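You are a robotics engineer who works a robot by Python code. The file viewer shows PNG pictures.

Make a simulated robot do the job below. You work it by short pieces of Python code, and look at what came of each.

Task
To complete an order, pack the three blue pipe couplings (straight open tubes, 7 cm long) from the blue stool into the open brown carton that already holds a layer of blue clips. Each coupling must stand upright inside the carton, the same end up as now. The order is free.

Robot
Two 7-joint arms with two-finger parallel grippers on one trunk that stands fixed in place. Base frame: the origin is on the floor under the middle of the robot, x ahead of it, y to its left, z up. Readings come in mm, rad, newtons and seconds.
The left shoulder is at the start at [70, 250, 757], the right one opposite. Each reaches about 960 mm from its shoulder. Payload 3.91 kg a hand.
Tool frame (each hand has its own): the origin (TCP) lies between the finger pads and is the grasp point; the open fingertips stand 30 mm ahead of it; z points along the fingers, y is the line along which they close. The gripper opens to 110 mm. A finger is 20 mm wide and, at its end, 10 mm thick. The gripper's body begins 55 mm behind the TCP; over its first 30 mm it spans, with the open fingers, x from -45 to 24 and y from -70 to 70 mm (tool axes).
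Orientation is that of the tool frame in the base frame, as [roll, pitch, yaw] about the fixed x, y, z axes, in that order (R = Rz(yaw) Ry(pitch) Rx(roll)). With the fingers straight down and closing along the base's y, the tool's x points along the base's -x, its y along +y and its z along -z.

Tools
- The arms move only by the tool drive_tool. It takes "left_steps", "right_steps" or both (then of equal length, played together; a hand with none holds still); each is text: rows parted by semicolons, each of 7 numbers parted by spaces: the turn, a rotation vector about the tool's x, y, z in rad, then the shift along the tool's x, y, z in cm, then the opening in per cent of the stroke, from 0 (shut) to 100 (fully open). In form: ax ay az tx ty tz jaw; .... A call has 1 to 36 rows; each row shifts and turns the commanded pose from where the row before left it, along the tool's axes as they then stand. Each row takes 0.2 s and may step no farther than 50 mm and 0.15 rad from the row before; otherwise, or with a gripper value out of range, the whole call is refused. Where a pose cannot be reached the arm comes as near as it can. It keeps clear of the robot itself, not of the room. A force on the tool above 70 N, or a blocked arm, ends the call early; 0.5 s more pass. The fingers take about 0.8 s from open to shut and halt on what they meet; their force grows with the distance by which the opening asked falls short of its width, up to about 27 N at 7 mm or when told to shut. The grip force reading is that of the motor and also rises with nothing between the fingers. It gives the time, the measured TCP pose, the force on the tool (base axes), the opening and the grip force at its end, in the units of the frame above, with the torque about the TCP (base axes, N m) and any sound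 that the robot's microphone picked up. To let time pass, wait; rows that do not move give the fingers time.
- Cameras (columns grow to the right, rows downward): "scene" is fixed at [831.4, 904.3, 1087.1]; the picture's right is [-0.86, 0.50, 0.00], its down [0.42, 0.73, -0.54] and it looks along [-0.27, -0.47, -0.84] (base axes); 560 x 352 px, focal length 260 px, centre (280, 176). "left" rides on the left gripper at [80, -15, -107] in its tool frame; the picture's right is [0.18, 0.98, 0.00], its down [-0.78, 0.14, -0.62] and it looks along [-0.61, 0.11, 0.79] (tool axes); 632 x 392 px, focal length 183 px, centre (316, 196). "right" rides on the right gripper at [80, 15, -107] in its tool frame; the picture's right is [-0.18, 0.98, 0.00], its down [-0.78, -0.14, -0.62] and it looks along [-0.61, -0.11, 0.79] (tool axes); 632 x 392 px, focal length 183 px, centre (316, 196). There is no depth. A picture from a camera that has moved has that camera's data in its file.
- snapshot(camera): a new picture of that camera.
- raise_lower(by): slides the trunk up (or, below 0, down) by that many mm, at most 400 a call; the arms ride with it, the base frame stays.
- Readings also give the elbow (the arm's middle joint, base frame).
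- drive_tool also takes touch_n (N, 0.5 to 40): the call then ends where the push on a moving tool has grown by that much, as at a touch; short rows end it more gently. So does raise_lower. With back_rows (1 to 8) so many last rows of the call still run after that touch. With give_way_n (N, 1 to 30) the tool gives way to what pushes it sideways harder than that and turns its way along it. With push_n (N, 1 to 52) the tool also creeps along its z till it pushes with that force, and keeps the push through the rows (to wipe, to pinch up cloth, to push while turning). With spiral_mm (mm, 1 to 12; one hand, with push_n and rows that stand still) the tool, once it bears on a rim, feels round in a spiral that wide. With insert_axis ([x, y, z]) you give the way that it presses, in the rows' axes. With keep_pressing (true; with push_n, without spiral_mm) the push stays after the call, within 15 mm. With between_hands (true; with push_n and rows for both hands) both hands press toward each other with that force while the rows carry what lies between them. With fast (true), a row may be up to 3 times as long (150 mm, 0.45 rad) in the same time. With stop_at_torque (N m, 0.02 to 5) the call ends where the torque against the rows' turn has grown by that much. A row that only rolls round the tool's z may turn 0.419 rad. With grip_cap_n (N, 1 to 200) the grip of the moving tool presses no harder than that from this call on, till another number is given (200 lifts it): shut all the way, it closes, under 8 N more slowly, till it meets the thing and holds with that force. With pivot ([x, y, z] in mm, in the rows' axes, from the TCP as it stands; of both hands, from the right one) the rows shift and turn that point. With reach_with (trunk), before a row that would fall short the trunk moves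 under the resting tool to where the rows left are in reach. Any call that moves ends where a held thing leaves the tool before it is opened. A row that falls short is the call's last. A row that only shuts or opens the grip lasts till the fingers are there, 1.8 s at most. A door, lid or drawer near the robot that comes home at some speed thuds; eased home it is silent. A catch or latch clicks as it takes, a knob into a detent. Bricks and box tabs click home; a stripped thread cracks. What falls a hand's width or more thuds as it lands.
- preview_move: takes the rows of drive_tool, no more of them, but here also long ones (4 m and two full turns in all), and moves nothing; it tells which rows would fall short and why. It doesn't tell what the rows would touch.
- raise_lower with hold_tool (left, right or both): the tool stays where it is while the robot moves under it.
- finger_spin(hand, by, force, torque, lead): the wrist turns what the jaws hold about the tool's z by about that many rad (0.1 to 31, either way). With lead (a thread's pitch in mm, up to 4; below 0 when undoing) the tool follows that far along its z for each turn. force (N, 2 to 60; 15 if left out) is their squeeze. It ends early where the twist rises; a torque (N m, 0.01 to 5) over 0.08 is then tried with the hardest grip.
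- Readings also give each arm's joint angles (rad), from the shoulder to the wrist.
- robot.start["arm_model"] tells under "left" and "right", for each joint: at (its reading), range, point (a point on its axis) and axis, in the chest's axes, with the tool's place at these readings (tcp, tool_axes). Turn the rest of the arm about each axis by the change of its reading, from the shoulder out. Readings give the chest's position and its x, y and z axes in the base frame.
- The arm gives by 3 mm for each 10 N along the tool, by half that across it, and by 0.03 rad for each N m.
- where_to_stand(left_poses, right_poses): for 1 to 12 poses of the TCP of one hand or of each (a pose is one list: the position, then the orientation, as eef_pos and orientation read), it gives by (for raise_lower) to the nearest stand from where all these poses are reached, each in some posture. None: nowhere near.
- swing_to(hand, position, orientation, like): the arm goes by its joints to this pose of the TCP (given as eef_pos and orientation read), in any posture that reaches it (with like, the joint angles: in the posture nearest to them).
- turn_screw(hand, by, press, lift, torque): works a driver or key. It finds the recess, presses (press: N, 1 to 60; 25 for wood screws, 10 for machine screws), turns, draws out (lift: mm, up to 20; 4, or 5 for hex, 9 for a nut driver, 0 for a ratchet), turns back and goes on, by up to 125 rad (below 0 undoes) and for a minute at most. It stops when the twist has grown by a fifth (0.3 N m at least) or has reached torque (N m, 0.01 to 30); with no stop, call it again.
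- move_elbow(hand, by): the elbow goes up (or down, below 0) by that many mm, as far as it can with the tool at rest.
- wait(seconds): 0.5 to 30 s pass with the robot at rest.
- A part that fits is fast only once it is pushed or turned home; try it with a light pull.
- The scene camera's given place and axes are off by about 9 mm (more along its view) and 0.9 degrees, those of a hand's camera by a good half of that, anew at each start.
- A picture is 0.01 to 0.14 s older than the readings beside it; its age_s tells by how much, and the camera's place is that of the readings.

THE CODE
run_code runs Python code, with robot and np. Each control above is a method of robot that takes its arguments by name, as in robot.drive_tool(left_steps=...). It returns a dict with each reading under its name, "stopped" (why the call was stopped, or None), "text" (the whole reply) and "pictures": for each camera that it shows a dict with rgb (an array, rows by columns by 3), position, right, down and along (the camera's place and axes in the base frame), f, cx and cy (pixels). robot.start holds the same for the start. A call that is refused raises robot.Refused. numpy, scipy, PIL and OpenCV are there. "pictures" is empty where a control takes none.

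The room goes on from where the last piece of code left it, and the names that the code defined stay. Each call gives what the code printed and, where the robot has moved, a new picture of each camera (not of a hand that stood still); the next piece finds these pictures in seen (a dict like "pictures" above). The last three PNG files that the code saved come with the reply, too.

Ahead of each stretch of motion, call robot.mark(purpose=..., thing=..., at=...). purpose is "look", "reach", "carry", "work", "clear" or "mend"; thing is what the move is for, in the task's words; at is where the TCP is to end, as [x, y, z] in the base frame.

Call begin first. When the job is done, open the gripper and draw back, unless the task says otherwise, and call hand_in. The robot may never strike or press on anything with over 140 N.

Request:
begin()

```text
The code runs in /workdir/runs/start0.
clock: 0.0
left_eef_pos: [447.7, 539.8, 486.9]
left_orientation: [-3.141, -0.002, 3.139]
left_force: [0.8, -0.8, 0.0]
left_wrist_torque: [-0.03, -0.02, -0.01]
left_opening: 110.2
left_finger_force: 0.0
left_joint angles: [0.148, 1.503, -0.302, 1.904, 1.456, -1.447, 0.356]
left_elbow: [93.5, 649.3, 727.1]
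right_eef_pos: [596.7, -9.9, 416.1]
right_orientation: [-3.138, -0.002, 3.141]
right_force: [0.0, -0.2, 0.1]
right_wrist_torque: [0.02, 0.02, 0.0]
right_opening: 110.0
right_finger_force: 0.0
right_joint angles: [1.173, 0.288, -1.398, 1.491, -1.957, 1.588, -1.976]
right_elbow: [428.3, -347.0, 607.4]
trunk travel left (down, up): [-192.0, 748.0]
chest position: [2.6, 1.6, 757.5]
chest axes: [[1.0, 0.0, -0.0033], [0.0, 1.0, -0.0018], [0.0033, 0.0018, 1.0]]
at 0 s; pictures: scene, right, left
```

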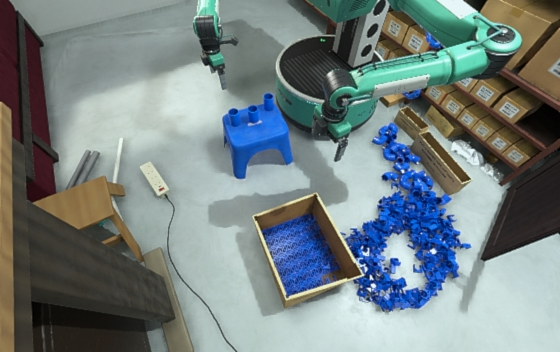

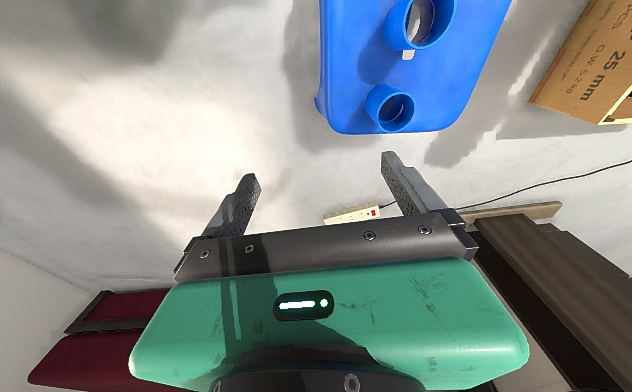

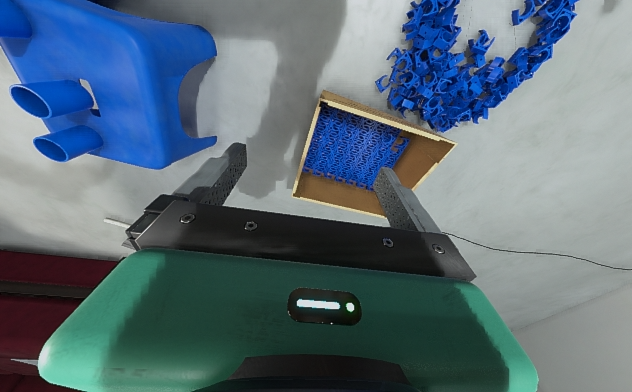

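```python
from PIL import Image
import json
S=robot.start
print(S.keys())
for k,p in S['pictures'].items():
    print(k,{a:(b if a!='rgb' else b.shape) for a,b in p.items()})
    im=Image.fromarray(p['rgb']); im.save(f'{k}0.png')
    im.resize((im.width*3,im.height*3),Image.LANCZOS).save(f'{k}0_x3.png')
print(S['arm_model'])
```

```text
dict_keys(['stopped', 'text', 'clock', 'left_eef_pos', 'left_orientation', 'left_force', 'left_wrist_torque', 'left_opening', 'left_finger_force', 'left_joint angles', 'left_elbow', 'right_eef_pos', 'right_orientation', 'right_force', 'right_wrist_torque', 'right_opening', 'right_finger_force', 'right_joint angles', 'right_elbow', 'trunk travel left (down, up)', 'chest position', 'chest axes', 'pictures', 'arm_model'])
scene {'position': array([ 831.4,  904.3, 1087.1]), 'right': array([-0.8645,  0.5027,  0.    ]), 'down': array([ 0.4232,  0.7278, -0.5396]), 'along': array([-0.2712, -0.4664, -0.8419]), 'f': 260.0, 'cx': 280.0, 'cy': 176.0, 'age_s': 0.048, 'rgb': (352, 560, 3)}
right {'position': array([515.1,   5. , 524.6]), 'right': array([1.791e-01, 9.838e-01, 1.000e-04]), 'down': array([ 0.776 , -0.1412,  0.6147]), 'along': array([ 0.6048, -0.1101, -0.7888]), 'f': 182.7, 'cx': 316.0, 'cy': 196.0, 'age_s': 0.035, 'rgb': (392, 632, 3)}
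left {'position': array([365. , 527.4, 592.5]), 'right': array([-0.1784,  0.984 , -0.0015]), 'down': array([0.777 , 0.1418, 0.6133]), 'along': array([ 0.6037,  0.1082, -0.7899]), 'f': 182.7, 'cx': 316.0, 'cy': 196.0, 'age_s': 0.029, 'rgb': (392, 632, 3)}
{'left': {'at': [0.1487, 1.50273, -0.30264, 1.90363, 1.45473, -1.44635, 0.35535], 'range': [[-1.15192, 2.96706], [-0.40143, 2.56563], [-2.56563, 2.56563], [0.03491, 2.51327], [-2.86234, 2.86234], [-2.00713, 2.00713], [-3.00197, 3.00197]], 'point': [[67.5, 173.1, 0.9], [67.5, 248.7, 1.0], [68.7, 368.4, -6.9], [91.4, 647.4, -28.2], [208.2, 625.3, -44.6], [442.5, 538.5, -74.8], [442.8, 538.6, -129.8]], 'axis': [[0.0, -1.0, -0.0018], [0.9885, -0.0003, 0.1514], [-0.0103, -0.9978, 0.0655], [-0.1505, -0.0632, -0.9866], [-0.9309, 0.3449, 0.1199], [-0.3479, -0.9375, -0.0042], [-0.0055, -0.0025, 1.0]], 'slides': [False, False, False, False, False, False, False], 'tcp': [443.5, 539.0, -264.7], 'tool_axes': [[-1.0, 0.0, -0.0055], [0.0, 1.0, 0.0025], [0.0055, 0.0025, -1.0]]}, 'right': {'at': [1.17269, 0.2878, -1.39801, 1.49016, -1.95669, 1.58912, -1.97624], 'range': [[-1.15192, 2.96706], [-0.40143, 2.56563], [-2.56563, 2.56563], [0.03491, 2.51327], [-2.86234, 2.86234], [-2.00713, 2.00713], [-3.00197, 3.00197]], 'point': [[67.5, -175.7, 0.2], [67.5, -251.3, 0.1], [173.7, -285.3, -44.2], [428.0, -345.7, -146.5], [491.8, -244.2, -151.3], [591.1, -13.0, -145.5], [591.4, -12.9, -200.5]], 'axis': [[0.0, -1.0, -0.0018], [-0.3846, 0.0016, -0.9231], [0.8851, -0.2833, -0.3693], [0.3338, -0.1665, 0.9278], [0.3945, 0.9186, 0.0229], [-0.9188, 0.3947, -0.0043], [0.0058, 0.0025, -1.0]], 'slides': [False, False, False, False, False, False, False], 'tcp': [592.2, -12.6, -335.5], 'tool_axes': [[-1.0, 0.0004, -0.0058], [0.0004, 1.0, 0.0025], [0.0058, 0.0025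, -1.0]]}}
at 0 s; pictures: right0_x3.png, left0.png, left0_x3.png
```

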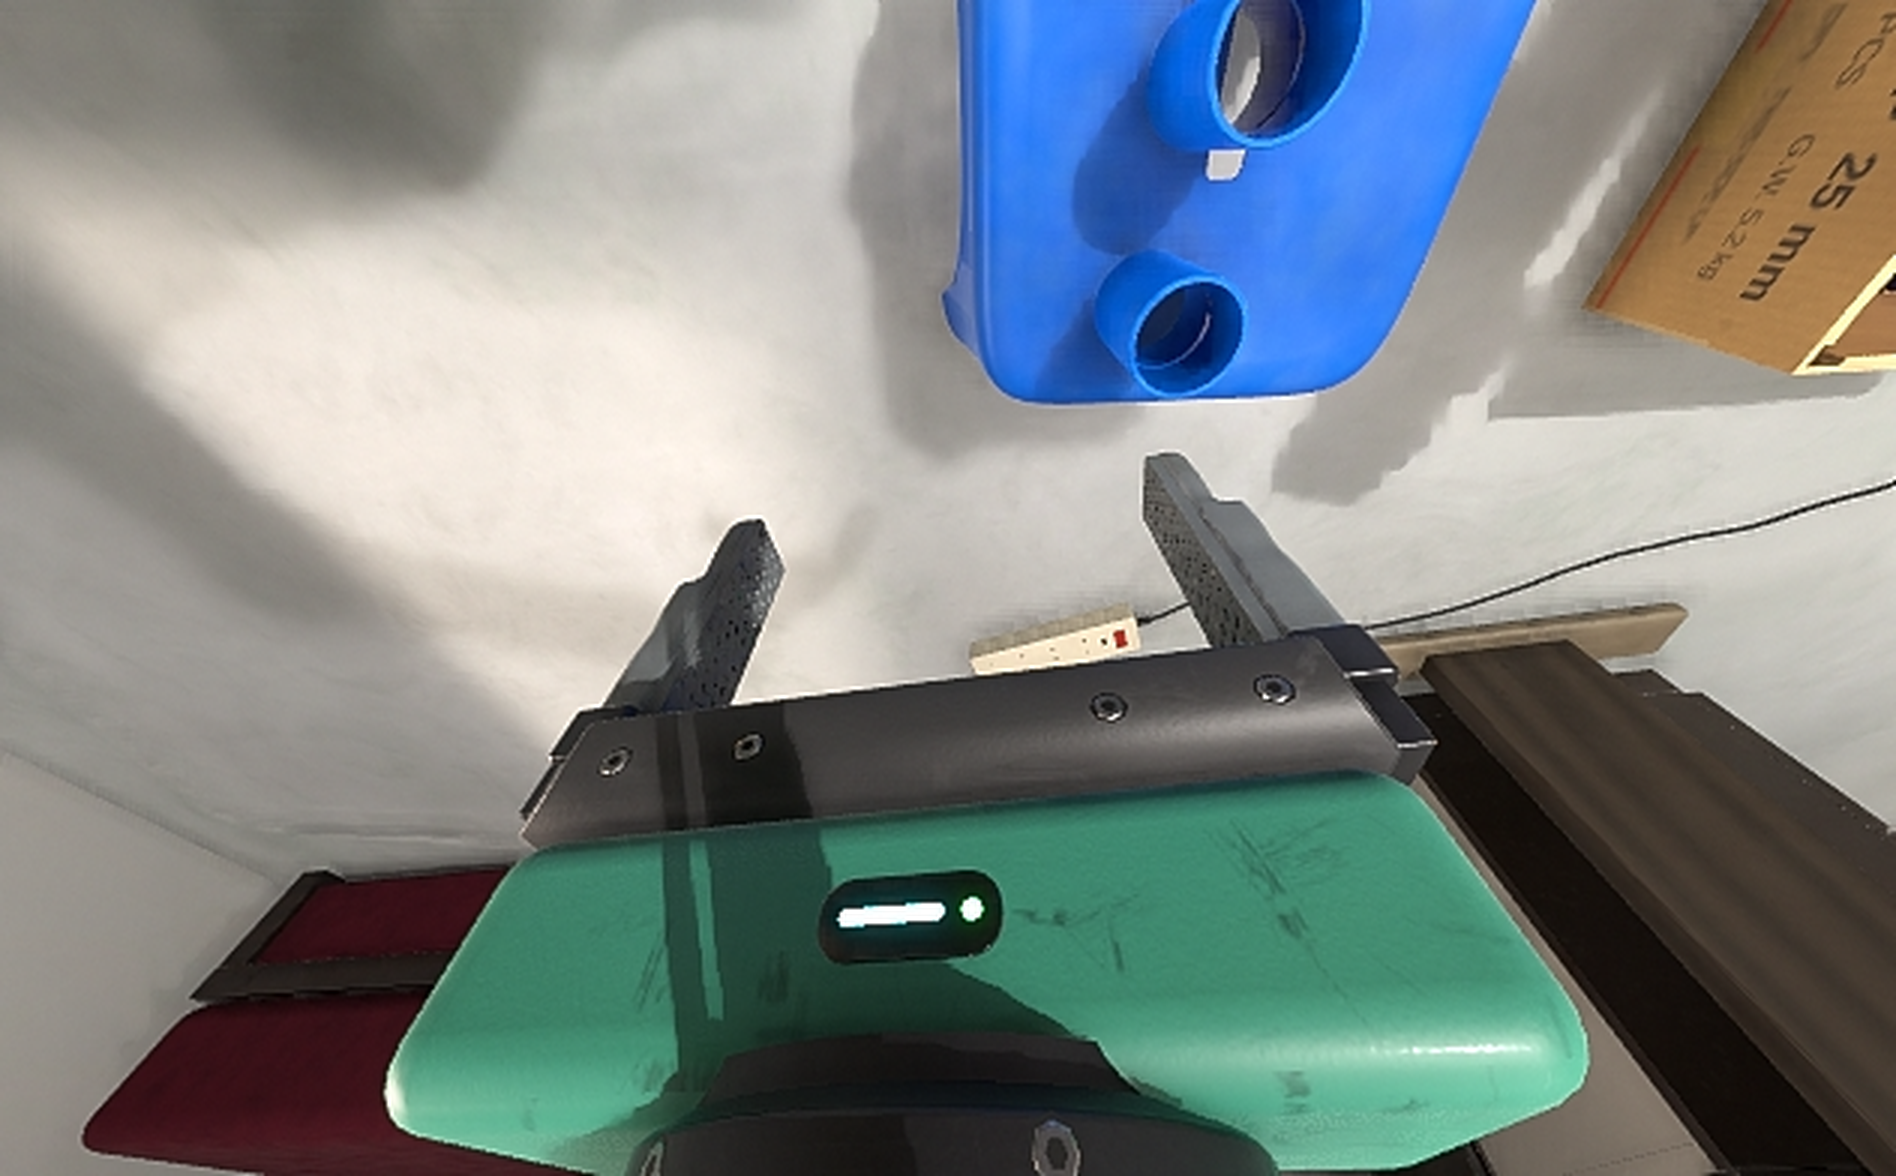

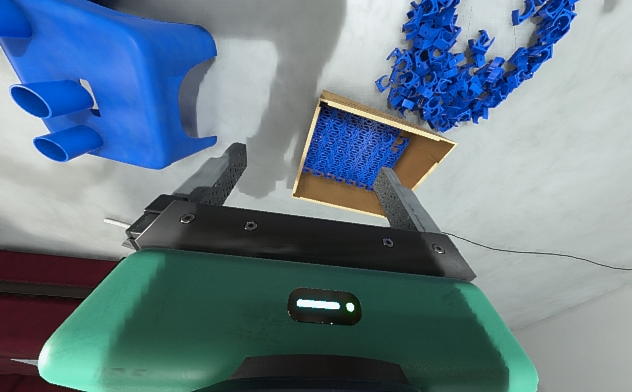

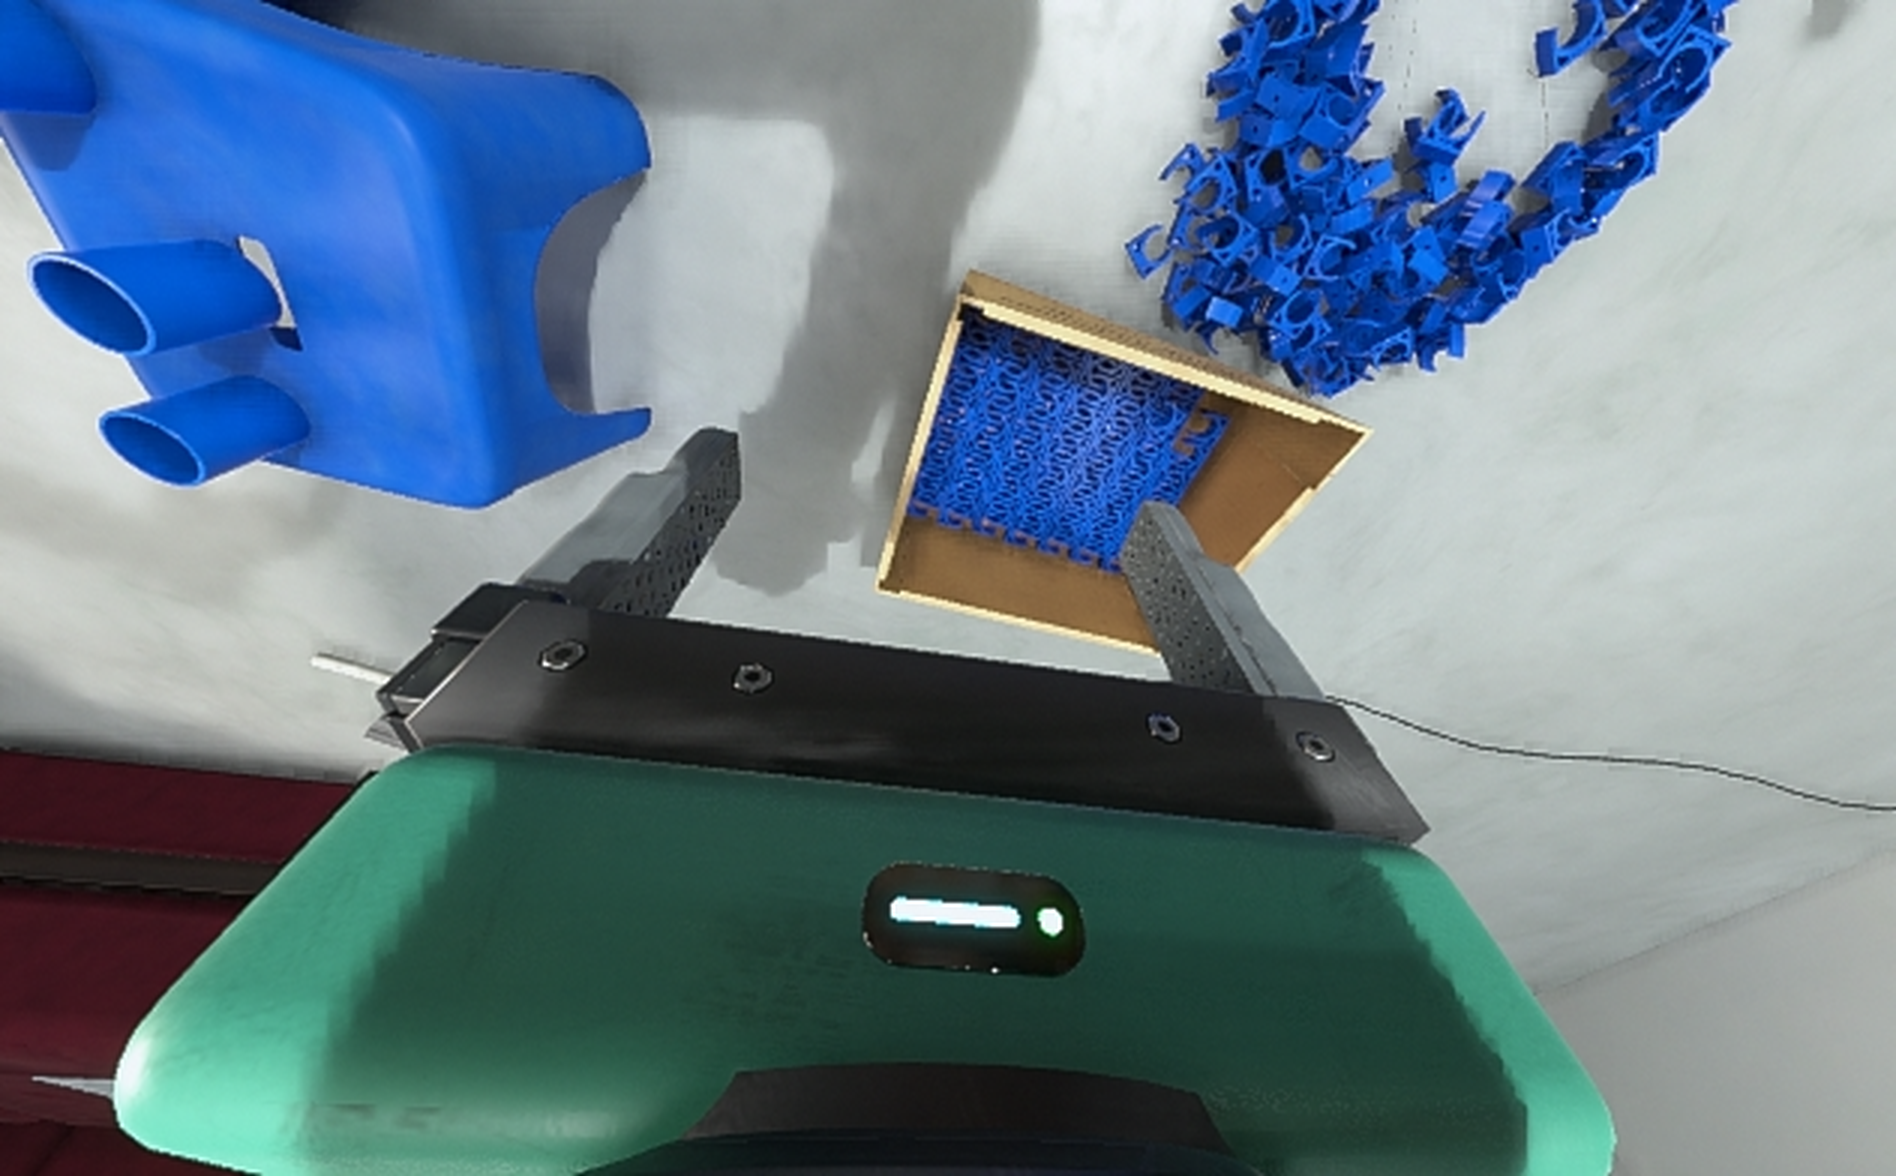

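```python
def crop(p,box,s,name):
    im=Image.fromarray(p['rgb']).crop(box)
    im=im.resize((im.width*s,im.height*s),Image.BICUBIC); im.save(name)
P0=S['pictures']
crop(P0['scene'],(205,75,305,190),10,'a.png')
crop(P0['scene'],(235,180,385,320),8,'b.png')
crop(P0['scene'],(0,0,560,352),3,'c.png')
```

```text
at 0 s; pictures: a.png, b.png, c.png
```

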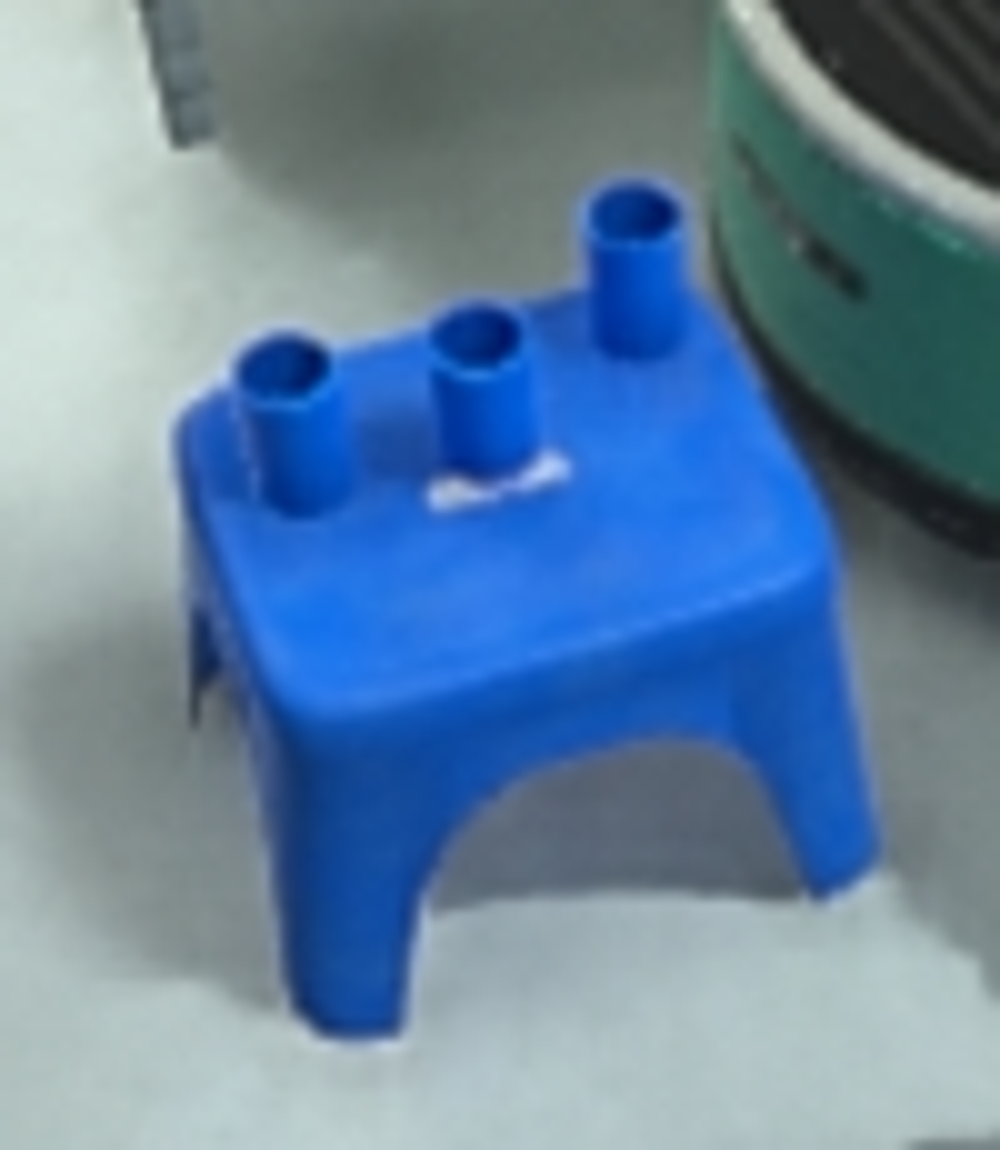

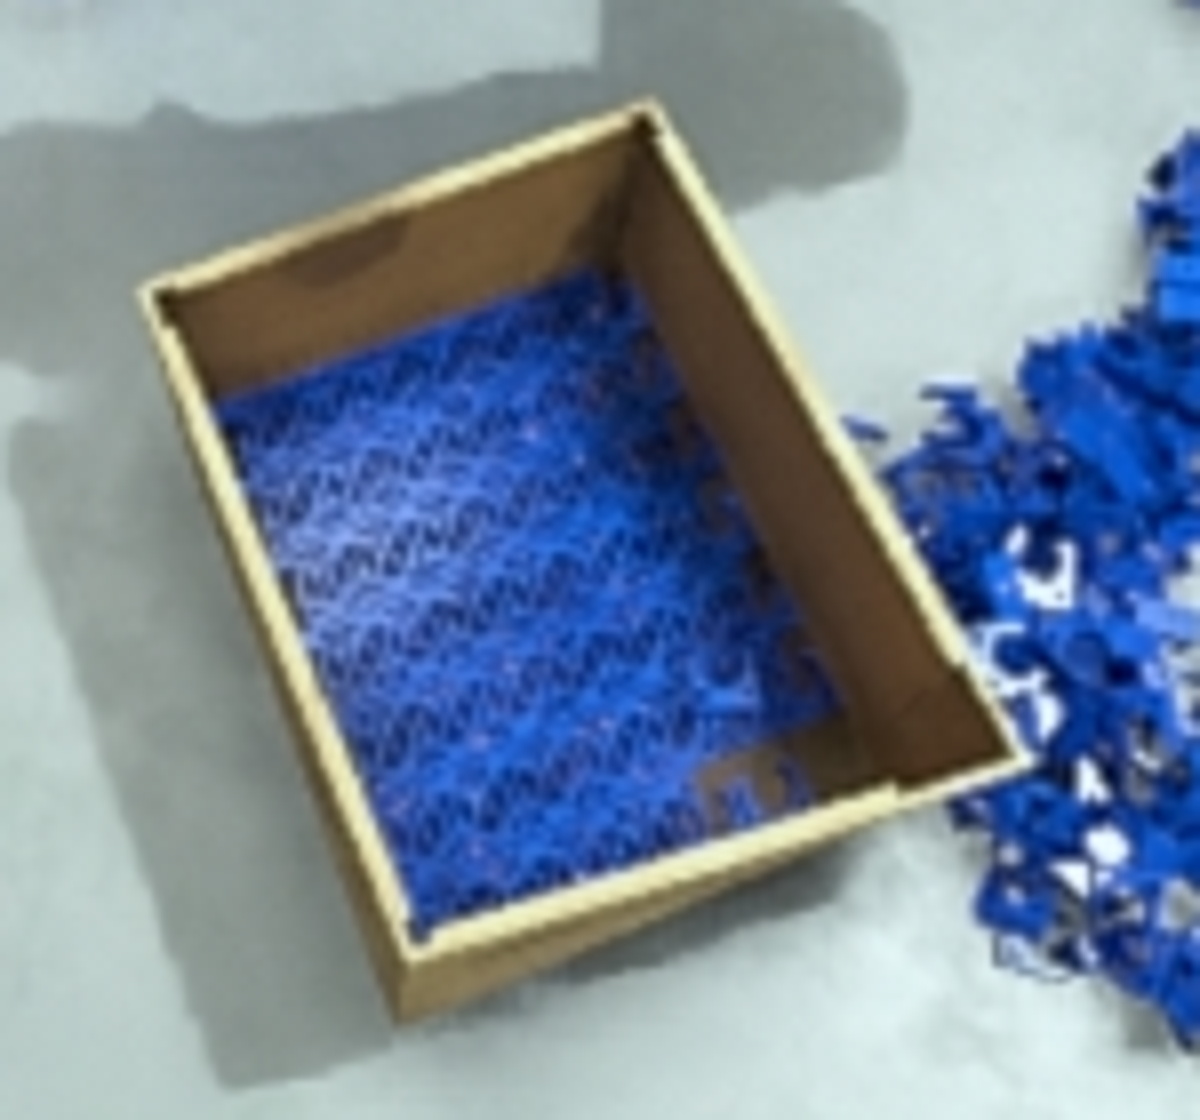

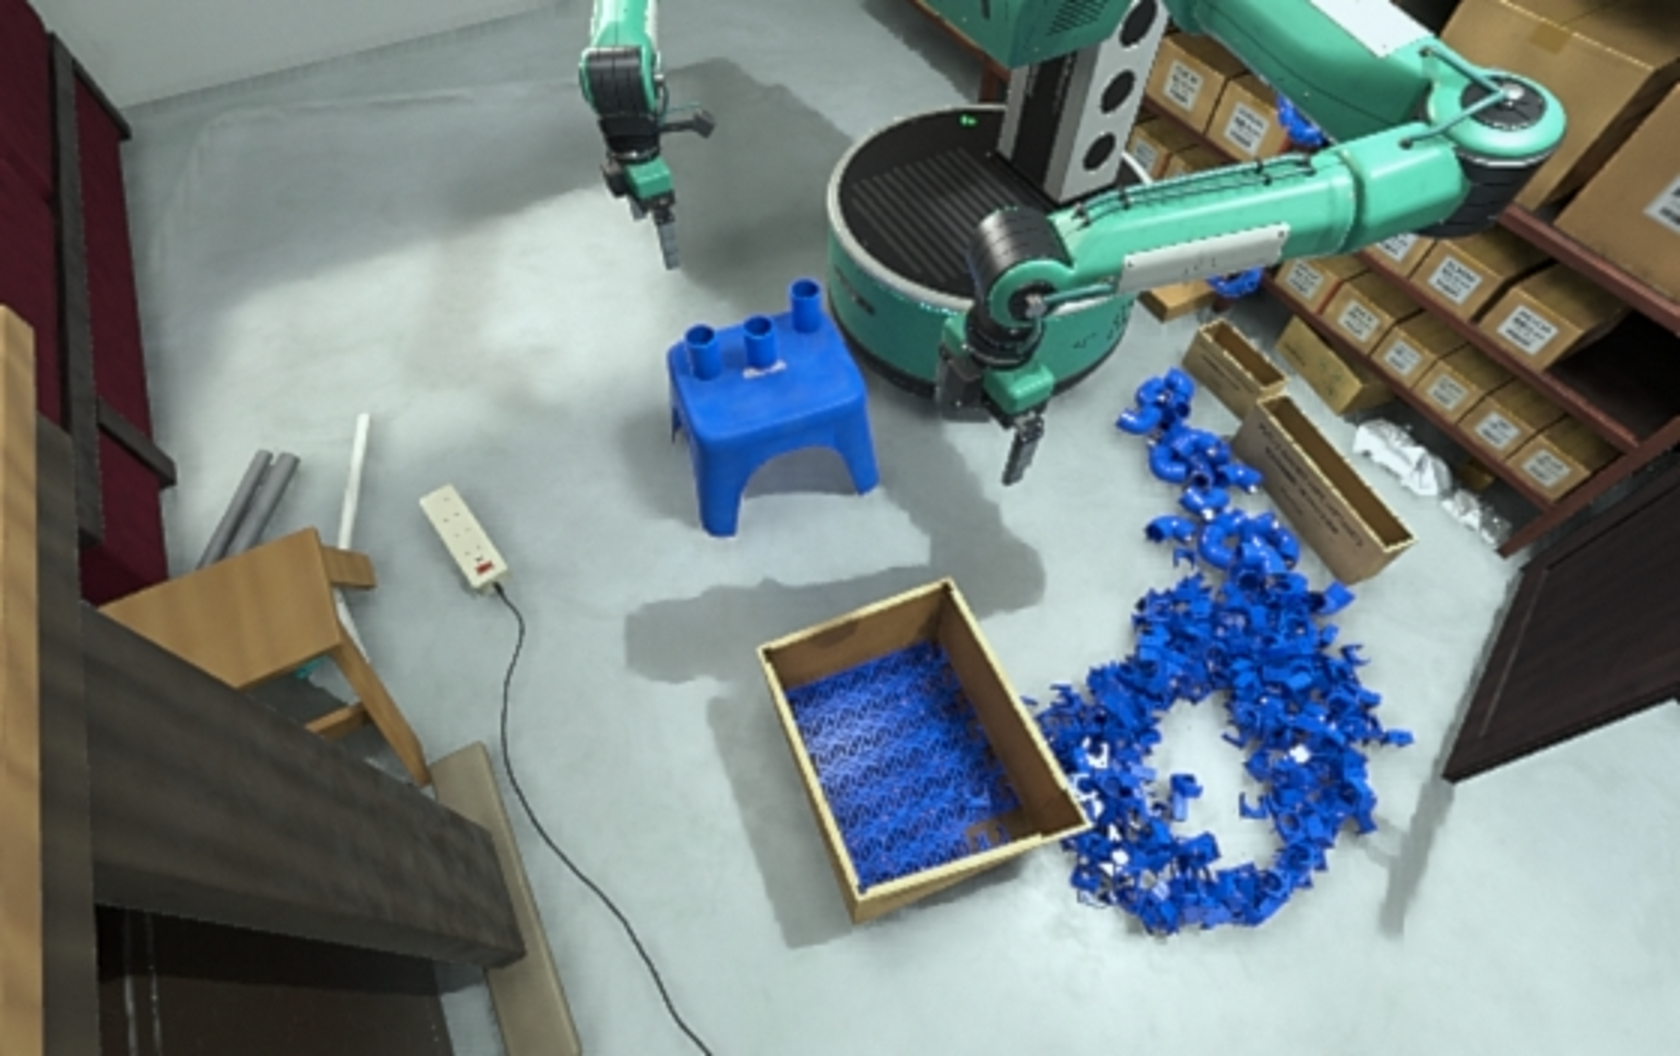

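```python
def ray(p,u,v):
    d=p['along']+p['right']*(u-p['cx'])/p['f']+p['down']*(v-p['cy'])/p['f']
    return np.array(p['position'],float),d/np.linalg.norm(d)
def proj(p,X):
    d=np.array(X,float)-p['position']
    z=d@p['along']
    return np.stack([p['cx']+p['f']*(d@p['right'])/z,p['cy']+p['f']*(d@p['down'])/z],-1)
def atz(p,u,v,z):
    o,d=ray(p,u,v); return o+d*(z-o[2])/d[2]
def tri(*obs):
    A=np.zeros((3,3));b=np.zeros(3);R=[]
    for p,u,v in obs:
        o,d=ray(p,u,v);M=np.eye(3)-np.outer(d,d);A+=M;b+=M@o;R.append((M,o))
    X=np.linalg.solve(A,b)
    return X.round(1),[round(float(np.linalg.norm(M@(X-o))),1) for M,o in R]
np.set_printoptions(suppress=True,precision=3)
sc,L,Rr=P0['scene'],P0['left'],P0['right']
print('A',tri((sc,205+28.5,75+36.6),(L,152/3,447/3),(Rr,1188/3,336/3)), tri((L,152/3,447/3),(Rr,1188/3,336/3)))
print('B',tri((sc,205+47.8,75+33.6),(L,92/3,303/3),(Rr,1288/3,45/3)), tri((L,92/3,303/3),(Rr,1288/3,45/3)))
for z in (300,310,320,330): print('C',atz(sc,205+63.4,75+21.0,z))
c={'near-right':((sc,235+648/8,180+98/8),(L,963/3,293/3)),
'far-right':((sc,235+140/8,180+290/8),(L,877/3,590/3),(Rr,1795/3,373/3)),
'near-left':((sc,235+1033/8,180+765/8),(L,1372/3,430/3))}
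for k,o in c.items(): print(k,tri(*o))
for z in (140,160,180): print(atz(sc,235+408/8,180+960/8,z))
print('floor corner',atz(sc,235+398/8,180+1025/8,0),atz(L,972/3,270/3,0),atz(Rr,1585/3,305/3,0))
print('layer', tri((sc,235+615/8,180+265/8),(L,965/3,320/3)))
```

```text
A (array([583. ,  86. , 292.1]), [6.0, 6.9, 3.5]) (array([583.2,  88.9, 287.9]), [4.0, 4.0])
B (array([502.4, 109.4, 290.7]), [5.7, 7.0, 4.6]) (array([501.7, 112.7, 286.6]), [4.5, 4.5])
C [408.84  74.23 300.  ]
C [414.208  84.776 310.   ]
C [419.577  95.322 320.   ]
C [424.945 105.868 330.   ]
near-right (array([440.7, 541.9, 163.1]), [10.3, 10.3])
far-right (array([713.5, 509.7, 167.9]), [10.0, 10.3, 1.8])
near-left (array([479.6, 887.8, 162.2]), [10.0, 10.0])
[754.446 811.511 140.   ]
[756.071 813.471 160.   ]
[757.696 815.43  180.   ]
floor corner [761.335 819.203   0.   ] [440.024 563.089   0.   ] [710.64  529.649   0.   ]
layer (array([473.6, 563. ,  47.2]), [1.1, 1.1])
at 0 s; pictures: none, as the robot has not moved
```

```python
crop(L,(0,0,230,190),6,'a.png')
crop(L,(280,75,470,230),7,'b.png')
crop(Rr,(300,0,520,150),7,'c.png')
```

```text
at 0 s; pictures: a.png, b.png, c.png
```

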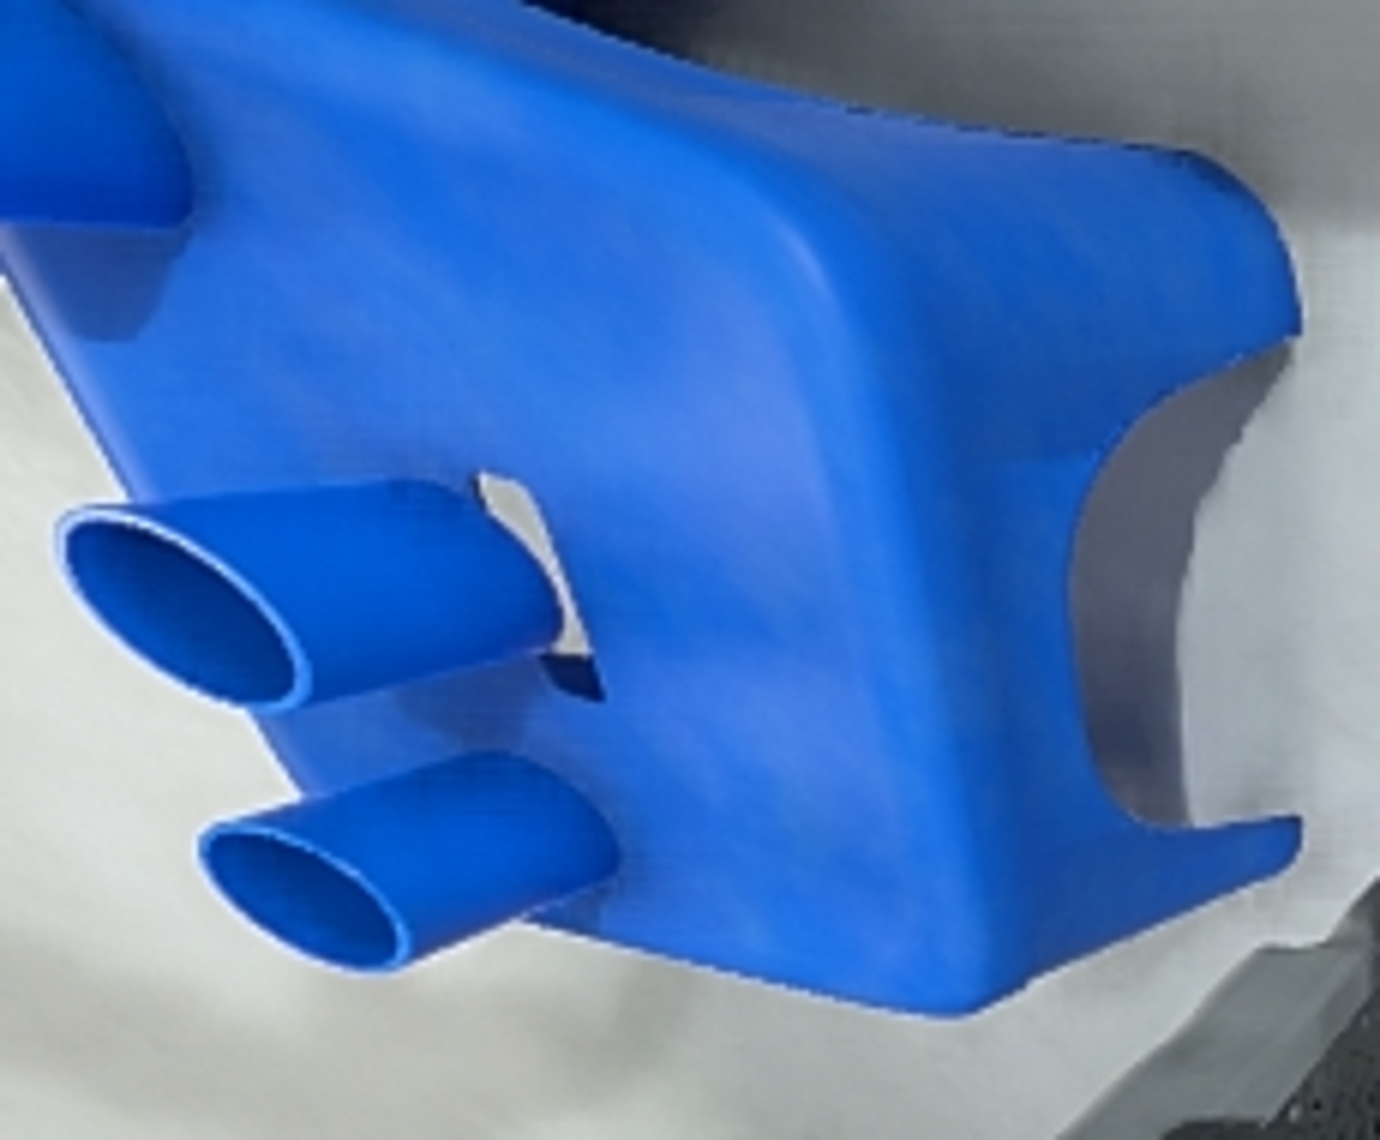

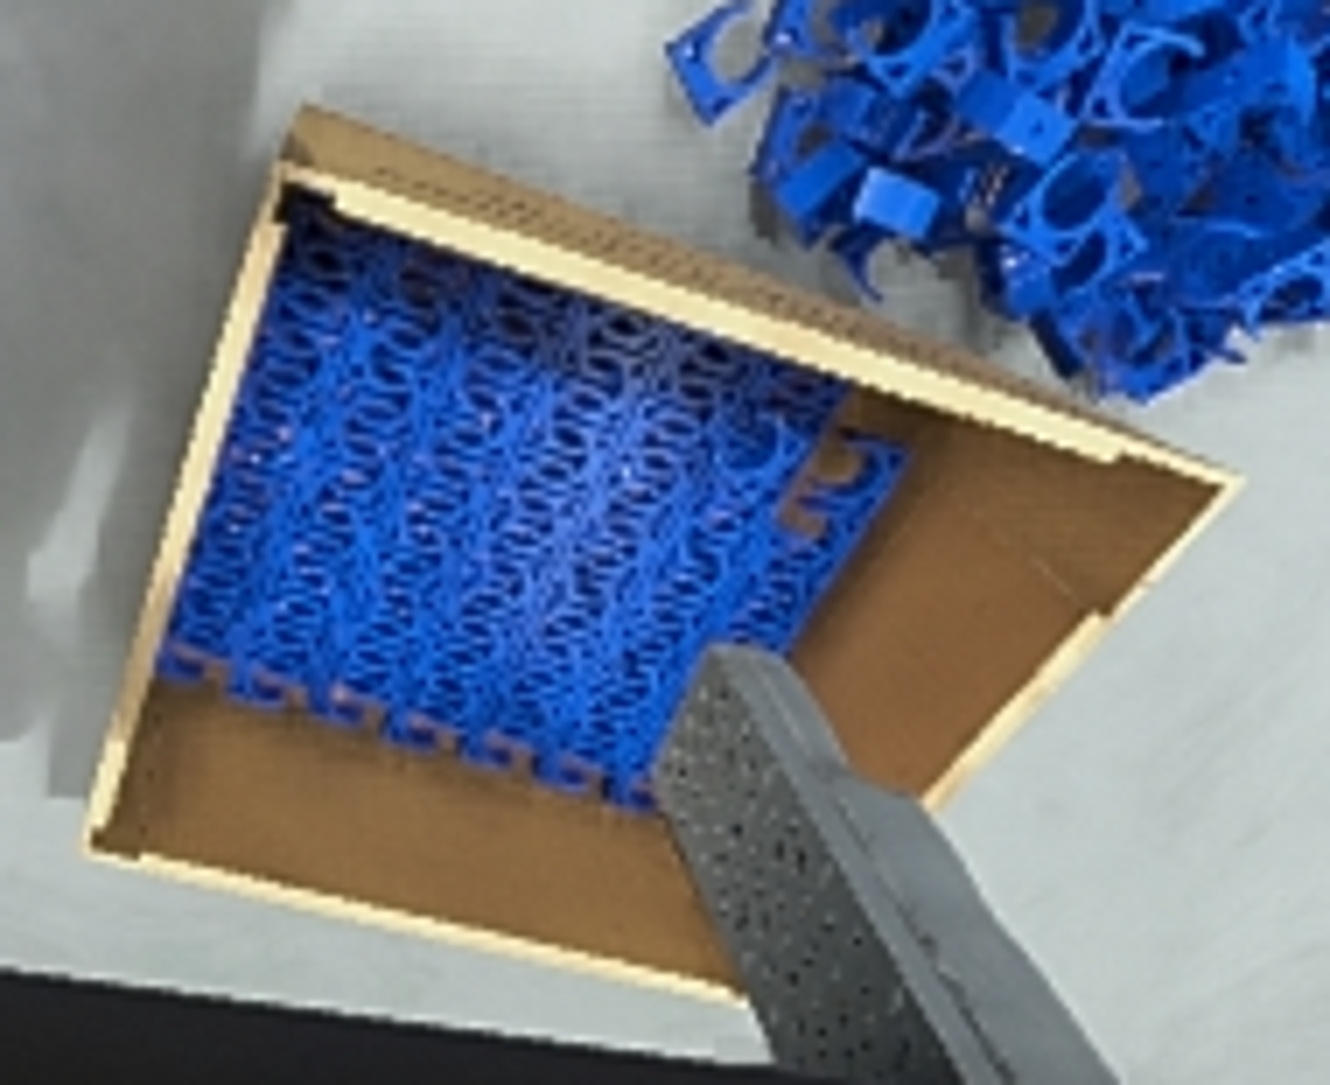

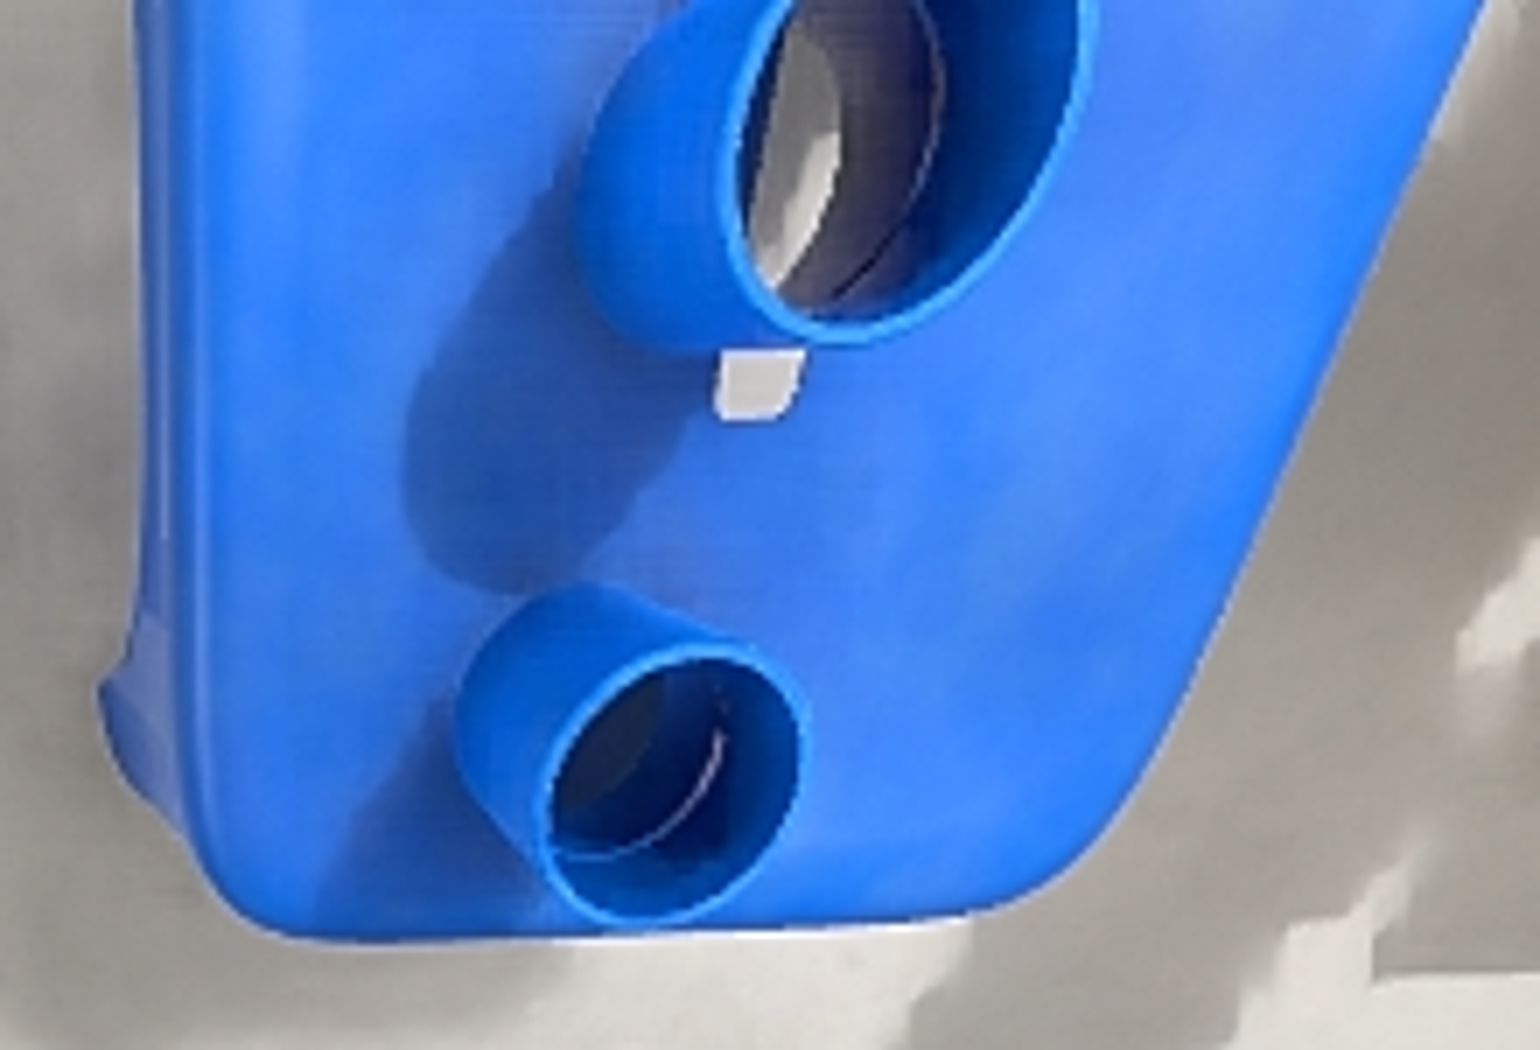

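```python
from scipy.optimize import least_squares
from scipy.spatial.transform import Rotation as Rot
def adj(p,d):
    # d: shift (camera axes, mm), turn (camera axes, rad)
    M=np.stack([p['right'],p['down'],p['along']],1)
    M2=M@Rot.from_rotvec(d[3:]).as_matrix()
    q=dict(p); q['position']=np.array(p['position'])+M@d[:3]; q['right'],q['down'],q['along']=M2.T
    return q
th=np.linspace(0,2*np.pi,240,endpoint=False)
def circ(x,y,z,r): return np.stack([x+r*np.cos(th),y+r*np.sin(th),z+0*th],1)
def cdist(p,C,pts):
    uv=proj(p,C); out=[]
    for q in pts:
        i=np.argmin(((uv-q)**2).sum(1)); t=uv[(i+1)%len(uv)]-uv[i-1]; t/=np.linalg.norm(t)
        d=q-uv[i]; out.append(d[0]*t[1]-d[1]*t[0])
    return np.array(out)
def pp(l,s,o): return np.array(l,float)/s+np.array(o)
rimobs=[('left',L,1,0,pp([(55,540),(90,505),(160,520),(230,565),(290,635),(312,685),(280,712),(200,695),(120,640),(70,580)],6,(0,0))),
('left',L,0,0,pp([(197,850),(235,820),(300,832),(370,880),(412,940),(375,973),(300,958),(230,905)],6,(0,0))),
('left',L,1,70,pp([(430,480),(485,505),(540,560),(563,615),(545,650)],6,(0,0))),
('left',L,0,70,pp([(500,752),(560,775),(605,820),(620,855),(605,880)],6,(0,0))),
('left',L,2,70,pp([(150,95),(185,160),(190,205),(170,228)],6,(0,0))),
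('right',Rr,0,0,pp([(533,825),(560,745),(630,672),(710,643),(780,675),(812,755),(780,845),(715,905),(640,930),(565,900)],7,(300,0))),
('right',Rr,0,70,pp([(455,715),(480,645),(530,602),(585,583),(468,770)],7,(300,0))),
('right',Rr,1,0,pp([(770,0),(730,100),(715,200),(740,290),(800,340),(860,347),(950,305),(1030,210),(1085,100),(1098,20)],7,(300,0))),
('right',Rr,1,70,pp([(690,10),(620,90),(580,190),(595,280),(660,345)],7,(300,0))),
('scene',sc,0,70,pp([(305,517)],10,(205,75))),('scene',sc,1,70,pp([(490,478)],10,(205,75))),('scene',sc,2,70,pp([(640,360)],10,(205,75)))]
cenobs=[('scene',sc,i,pp(q,10,(205,75))) for i,q in enumerate([(285,366),(478,336),(634,210)])]
# carton corners (sx,sy,top)
cornobs=[('scene',sc,-1,-1,1,pp((650,95),8,(235,180))),('scene',sc,1,-1,1,pp((137,288),8,(235,180))),('scene',sc,-1,1,1,pp((1036,767),8,(235,180))),('scene',sc,1,1,1,pp((405,963),8,(235,180))),('scene',sc,1,1,0,pp((398,1027),8,(235,180))),
('left',L,-1,-1,1,pp((279,160),7,(280,75))),('left',L,-1,-1,0,pp((303,102),7,(280,75))),('left',L,1,-1,1,pp((80,857),7,(280,75))),('left',L,-1,1,1,pp((1246,478),7,(280,75))),
('right',Rr,1,-1,1,pp((1793,374),3,(0,0))),('right',Rr,1,-1,0,pp((1585,305),3,(0,0)))]
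ptobs=[[('scene',sc,pp((484,567),3,(0,0))),('right',Rr,pp((1120,638),3,(0,0)))],
[('scene',sc,pp((364,415),3,(0,0))),('left',L,pp((313,660),3,(0,0)))]]
ci={'scene':0,'left':1,'right':2}
def corner(c,sx,sy,t):
    cx,cy,ya,w,l,h=c; a=np.array([np.cos(ya),np.sin(ya)]); b=np.array([-a[1],a[0]])
    return np.r_[np.array([cx,cy])+sx*w/2*a+sy*l/2*b,h*t]
def res(x):
    D=x[:18].reshape(3,6); T=x[18:24].reshape(3,2); zt,r=x[24:26]; c=x[26:32]; Q=x[32:].reshape(-1,3)
    o=[(D/np.array([[5,5,7,.009,.009,.009],[3,3,4,.005,.005,.005],[3,3,4,.005,.005,.005]])).ravel()]
    for n,p,i,dz,pts in rimobs: o.append(cdist(adj(p,D[ci[n]]),circ(*T[i],zt-dz,r),pts)/0.7)
    for n,p,i,q in cenobs: o.append((proj(adj(p,D[ci[n]]),[*T[i],zt])-q)/0.4)
    for n,p,sx,sy,t,q in cornobs: o.append((proj(adj(p,D[ci[n]]),corner(c,sx,sy,t))-q)/0.6)
    for k,ob in enumerate(ptobs):
        for n,p,q in ob: o.append((proj(adj(p,D[ci[n]]),Q[k])-q)/0.7)
    return np.concatenate(o)
x0=np.r_[np.zeros(18),583,88,502,110,404,64,290,21,600,690,-.11,275,330,165,np.concatenate([tri(*[(p,*q) for n,p,q in ob])[0] for ob in ptobs])]
sol=least_squares(res,x0,x_scale='jac',loss='soft_l1'); x=sol.x
sd=np.sqrt(np.diag(np.linalg.inv(sol.jac.T@sol.jac)))
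print(x[:18].reshape(3,6)); print(x[18:26],sd[18:26]); print(x[26:32],sd[26:32]); print(x[32:]); print(res(x).round(1))
for s in [(-1,-1),(1,-1),(1,1),(-1,1)]: print(corner(x[26:32],*s,1))
```

```text
[[  6.813   2.627 -26.335  -0.014  -0.001  -0.016]
 [ -0.005   1.828   9.472   0.002  -0.002  -0.001]
 [ -5.77   -2.852   0.53   -0.009  -0.011  -0.002]]
[590.354  84.08  506.993 107.851 409.951  69.265 278.45   23.861] [3.709 4.644 3.628 4.535 3.955 4.587 3.245 0.289]
[602.912 703.08   -0.122 283.766 342.905 151.133] [4.243 5.17  0.007 2.923 5.252 2.035]
[1025.668  120.942   13.891 1128.644 -313.885   -0.985]
[ 1.4  0.5 -3.8 -1.6 -0.1 -1.7 -0.   0.6  2.4  0.5 -0.4 -0.3 -1.9 -1.
  0.1 -1.7 -2.2 -0.4  0.4 -0.2 -0.7 -0.3  0.9 -0.3 -0.  -0.5 -0.   0.4
 -0.2 -0.6 -1.7 -0.9 -0.5  0.2 -1.2 -0.3  0.3 -0.1  0.4  0.8 -0.1  0.4
 -0.2  0.3  0.3  0.2  0.   0.3  0.  -0.4 -0.1  1.   1.  -0.   0.8 -0.
  0.   0.2 -0.3  0.2 -0.4 -0.7 -0.1 -0.4  0.9 -0.9 -0.2 -0.6 -0.3  0.1
 -0.3 -0.1  0.8 -0.4 -0.6  0.5  1.  -0.2  1.1  0.5 -0.2  0.8 -0.1  0.3
  0.1  0.3 -0.3 -0.9  0.2  0.4  0.   0.1 -0.4 -7.5 -8.   1.   7.6  0.6
  1.3  1.9 -0.5 -5.4 -3.5  0.5  0.4 -7.5  1.3  0.3 -0.6 -0.4  7.3 -0.2
 -0.1  0.1 -0.2 -0.1 -0.9  0.4 -0.1]
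[441.146 550.244 151.133]
[722.787 515.579 151.133]
[764.677 855.915 151.133]
[483.037 890.581 151.133]
at 0 s; pictures: none, as the robot has not moved
```

```python
def undist(p,q,k):
    q=np.array(q,float); c=np.array([p['cx'],p['cy']]); n=(q-c)/p['f']; r2=(n**2).sum(-1,keepdims=True)
    return c+p['f']*n*(1+k*r2)
def res2(x,sk,sc_):
    K=x[-3:]; E=x[-15:-3].reshape(4,3); x=x[:-15]
    D=x[:18].reshape(3,6); T=x[18:24].reshape(3,2); zt,r=x[24:26]; c=x[26:32]; Q=x[32:].reshape(-1,3)
    o=[(D/np.array([[5,5,7,.009,.009,.009],[3,3,4,.005,.005,.005],[3,3,4,.005,.005,.005]])).ravel(),K/sk,E.ravel()/sc_]
    for n,p,i,dz,pts in rimobs: o.append(cdist(adj(p,D[ci[n]]),circ(*T[i],zt-dz,r),undist(p,pts,K[ci[n]]))/0.7)
    for n,p,i,q in cenobs: o.append((proj(adj(p,D[ci[n]]),[*T[i],zt])-undist(p,q,K[ci[n]]))/0.4)
    for n,p,sx,sy,t,q in cornobs: o.append((proj(adj(p,D[ci[n]]),corner(c,sx,sy,t)+E[(sx+1)+(sy+1)//2]*[1,1,t])-undist(p,q,K[ci[n]]))/0.6)
    for k,ob in enumerate(ptobs):
        for n,p,q in ob: o.append((proj(adj(p,D[ci[n]]),Q[k])-undist(p,q,K[ci[n]]))/0.7)
    return np.concatenate(o)
for sk,s_ in [(0.05,0.01),(1e-5,20),(0.05,20)]:
    sol=least_squares(res2,np.r_[x0,np.zeros(15)],x_scale='jac',args=(sk,s_)); x=sol.x
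    print('cost',sol.cost,'K',x[-3:]);print(x[:18].reshape(3,6)); print(x[18:26]); print(x[26:32],x[32:-15]); print(x[-15:-3].reshape(4,3)); print(res2(x,sk,s_)[-30:].round(1))
```

```text
cost 163.77529109106422 K [ 0.026 -0.006  0.008]
[[  9.156   5.825 -16.38   -0.009  -0.004  -0.02 ]
 [  0.719   2.563   8.804   0.009  -0.009  -0.005]
 [ -6.758  -4.566   3.077  -0.014  -0.01   -0.004]]
[590.297  82.22  507.127 105.876 410.517  67.382 278.63   23.664]
[598.634 701.651  -0.126 280.915 343.716 154.947] [1025.448  120.269   15.182 1137.03  -328.656   -9.545]
[[ 0.    -0.    -0.   ]
 [-0.     0.001  0.   ]
 [ 0.    -0.    -0.   ]
 [-0.    -0.001  0.   ]]
[ 2.1 -0.2  1.5 -1.7 -6.2 -6.8  2.   7.8  1.4  1.7  3.4 -1.1 -3.7 -3.7
  1.1  0.3 -2.5  2.7  1.1 -2.6 -1.4  4.3 -0.4 -0.2  0.2 -0.4 -0.1 -0.9
  0.5 -0.1]
cost 67.7681521403938 K [ 0. -0. -0.]
[[  5.315   6.832 -14.353  -0.007  -0.     -0.014]
 [ -0.809   1.268   7.803   0.003  -0.002  -0.006]
 [ -4.473  -3.225  -1.699  -0.013  -0.012  -0.003]]
[589.27   84.569 506.407 107.915 409.735  68.931 281.902  23.658]
[599.782 701.312  -0.139 284.001 341.955 160.829] [1018.537  120.774   23.029 1118.574 -302.332   11.215]
[[  6.165  -2.245  -8.846]
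 [ -4.816  11.916 -14.629]
 [  1.859   1.125  -7.309]
 [ -3.213 -10.795  30.784]]
[ 1.2  1.5  1.1  0.1  0.2 -0.1  0.3  1.2 -0.4 -1.4  2.6  1.5 -4.6 -1.9
  0.1 -0.3 -0.1  0.1  0.9 -2.9 -1.5  4.6 -0.6 -0.3  0.3 -0.5 -0.  -0.2
  0.1 -0. ]
cost 67.2840912451391 K [ 0.016 -0.002  0.   ]
[[  4.758   6.811 -13.114  -0.007  -0.     -0.014]
 [ -0.453   1.467   6.533   0.004  -0.003  -0.006]
 [ -4.519  -3.158  -1.144  -0.013  -0.012  -0.003]]
[589.623  84.366 506.796 107.74  410.23   69.167 281.79   23.618]
[599.869 701.841  -0.139 284.605 343.102 160.994] [1019.849  120.697   22.215 1123.562 -307.128    7.936]
[[  6.137  -2.259  -9.51 ]
 [ -4.81   11.797 -15.475]
 [  1.772   1.153  -7.479]
 [ -3.101 -10.695  32.464]]
[ 1.3  1.5  1.   0.1  0.1 -0.1  0.4  1.3 -0.4 -1.5  2.5  1.5 -4.6 -1.8
  0.1 -0.3 -0.   0.1  0.9 -2.9 -1.5  4.5 -0.5 -0.3  0.2 -0.5  0.   0.
 -0.   0. ]
at 0 s; pictures: none, as the robot has not moved
```

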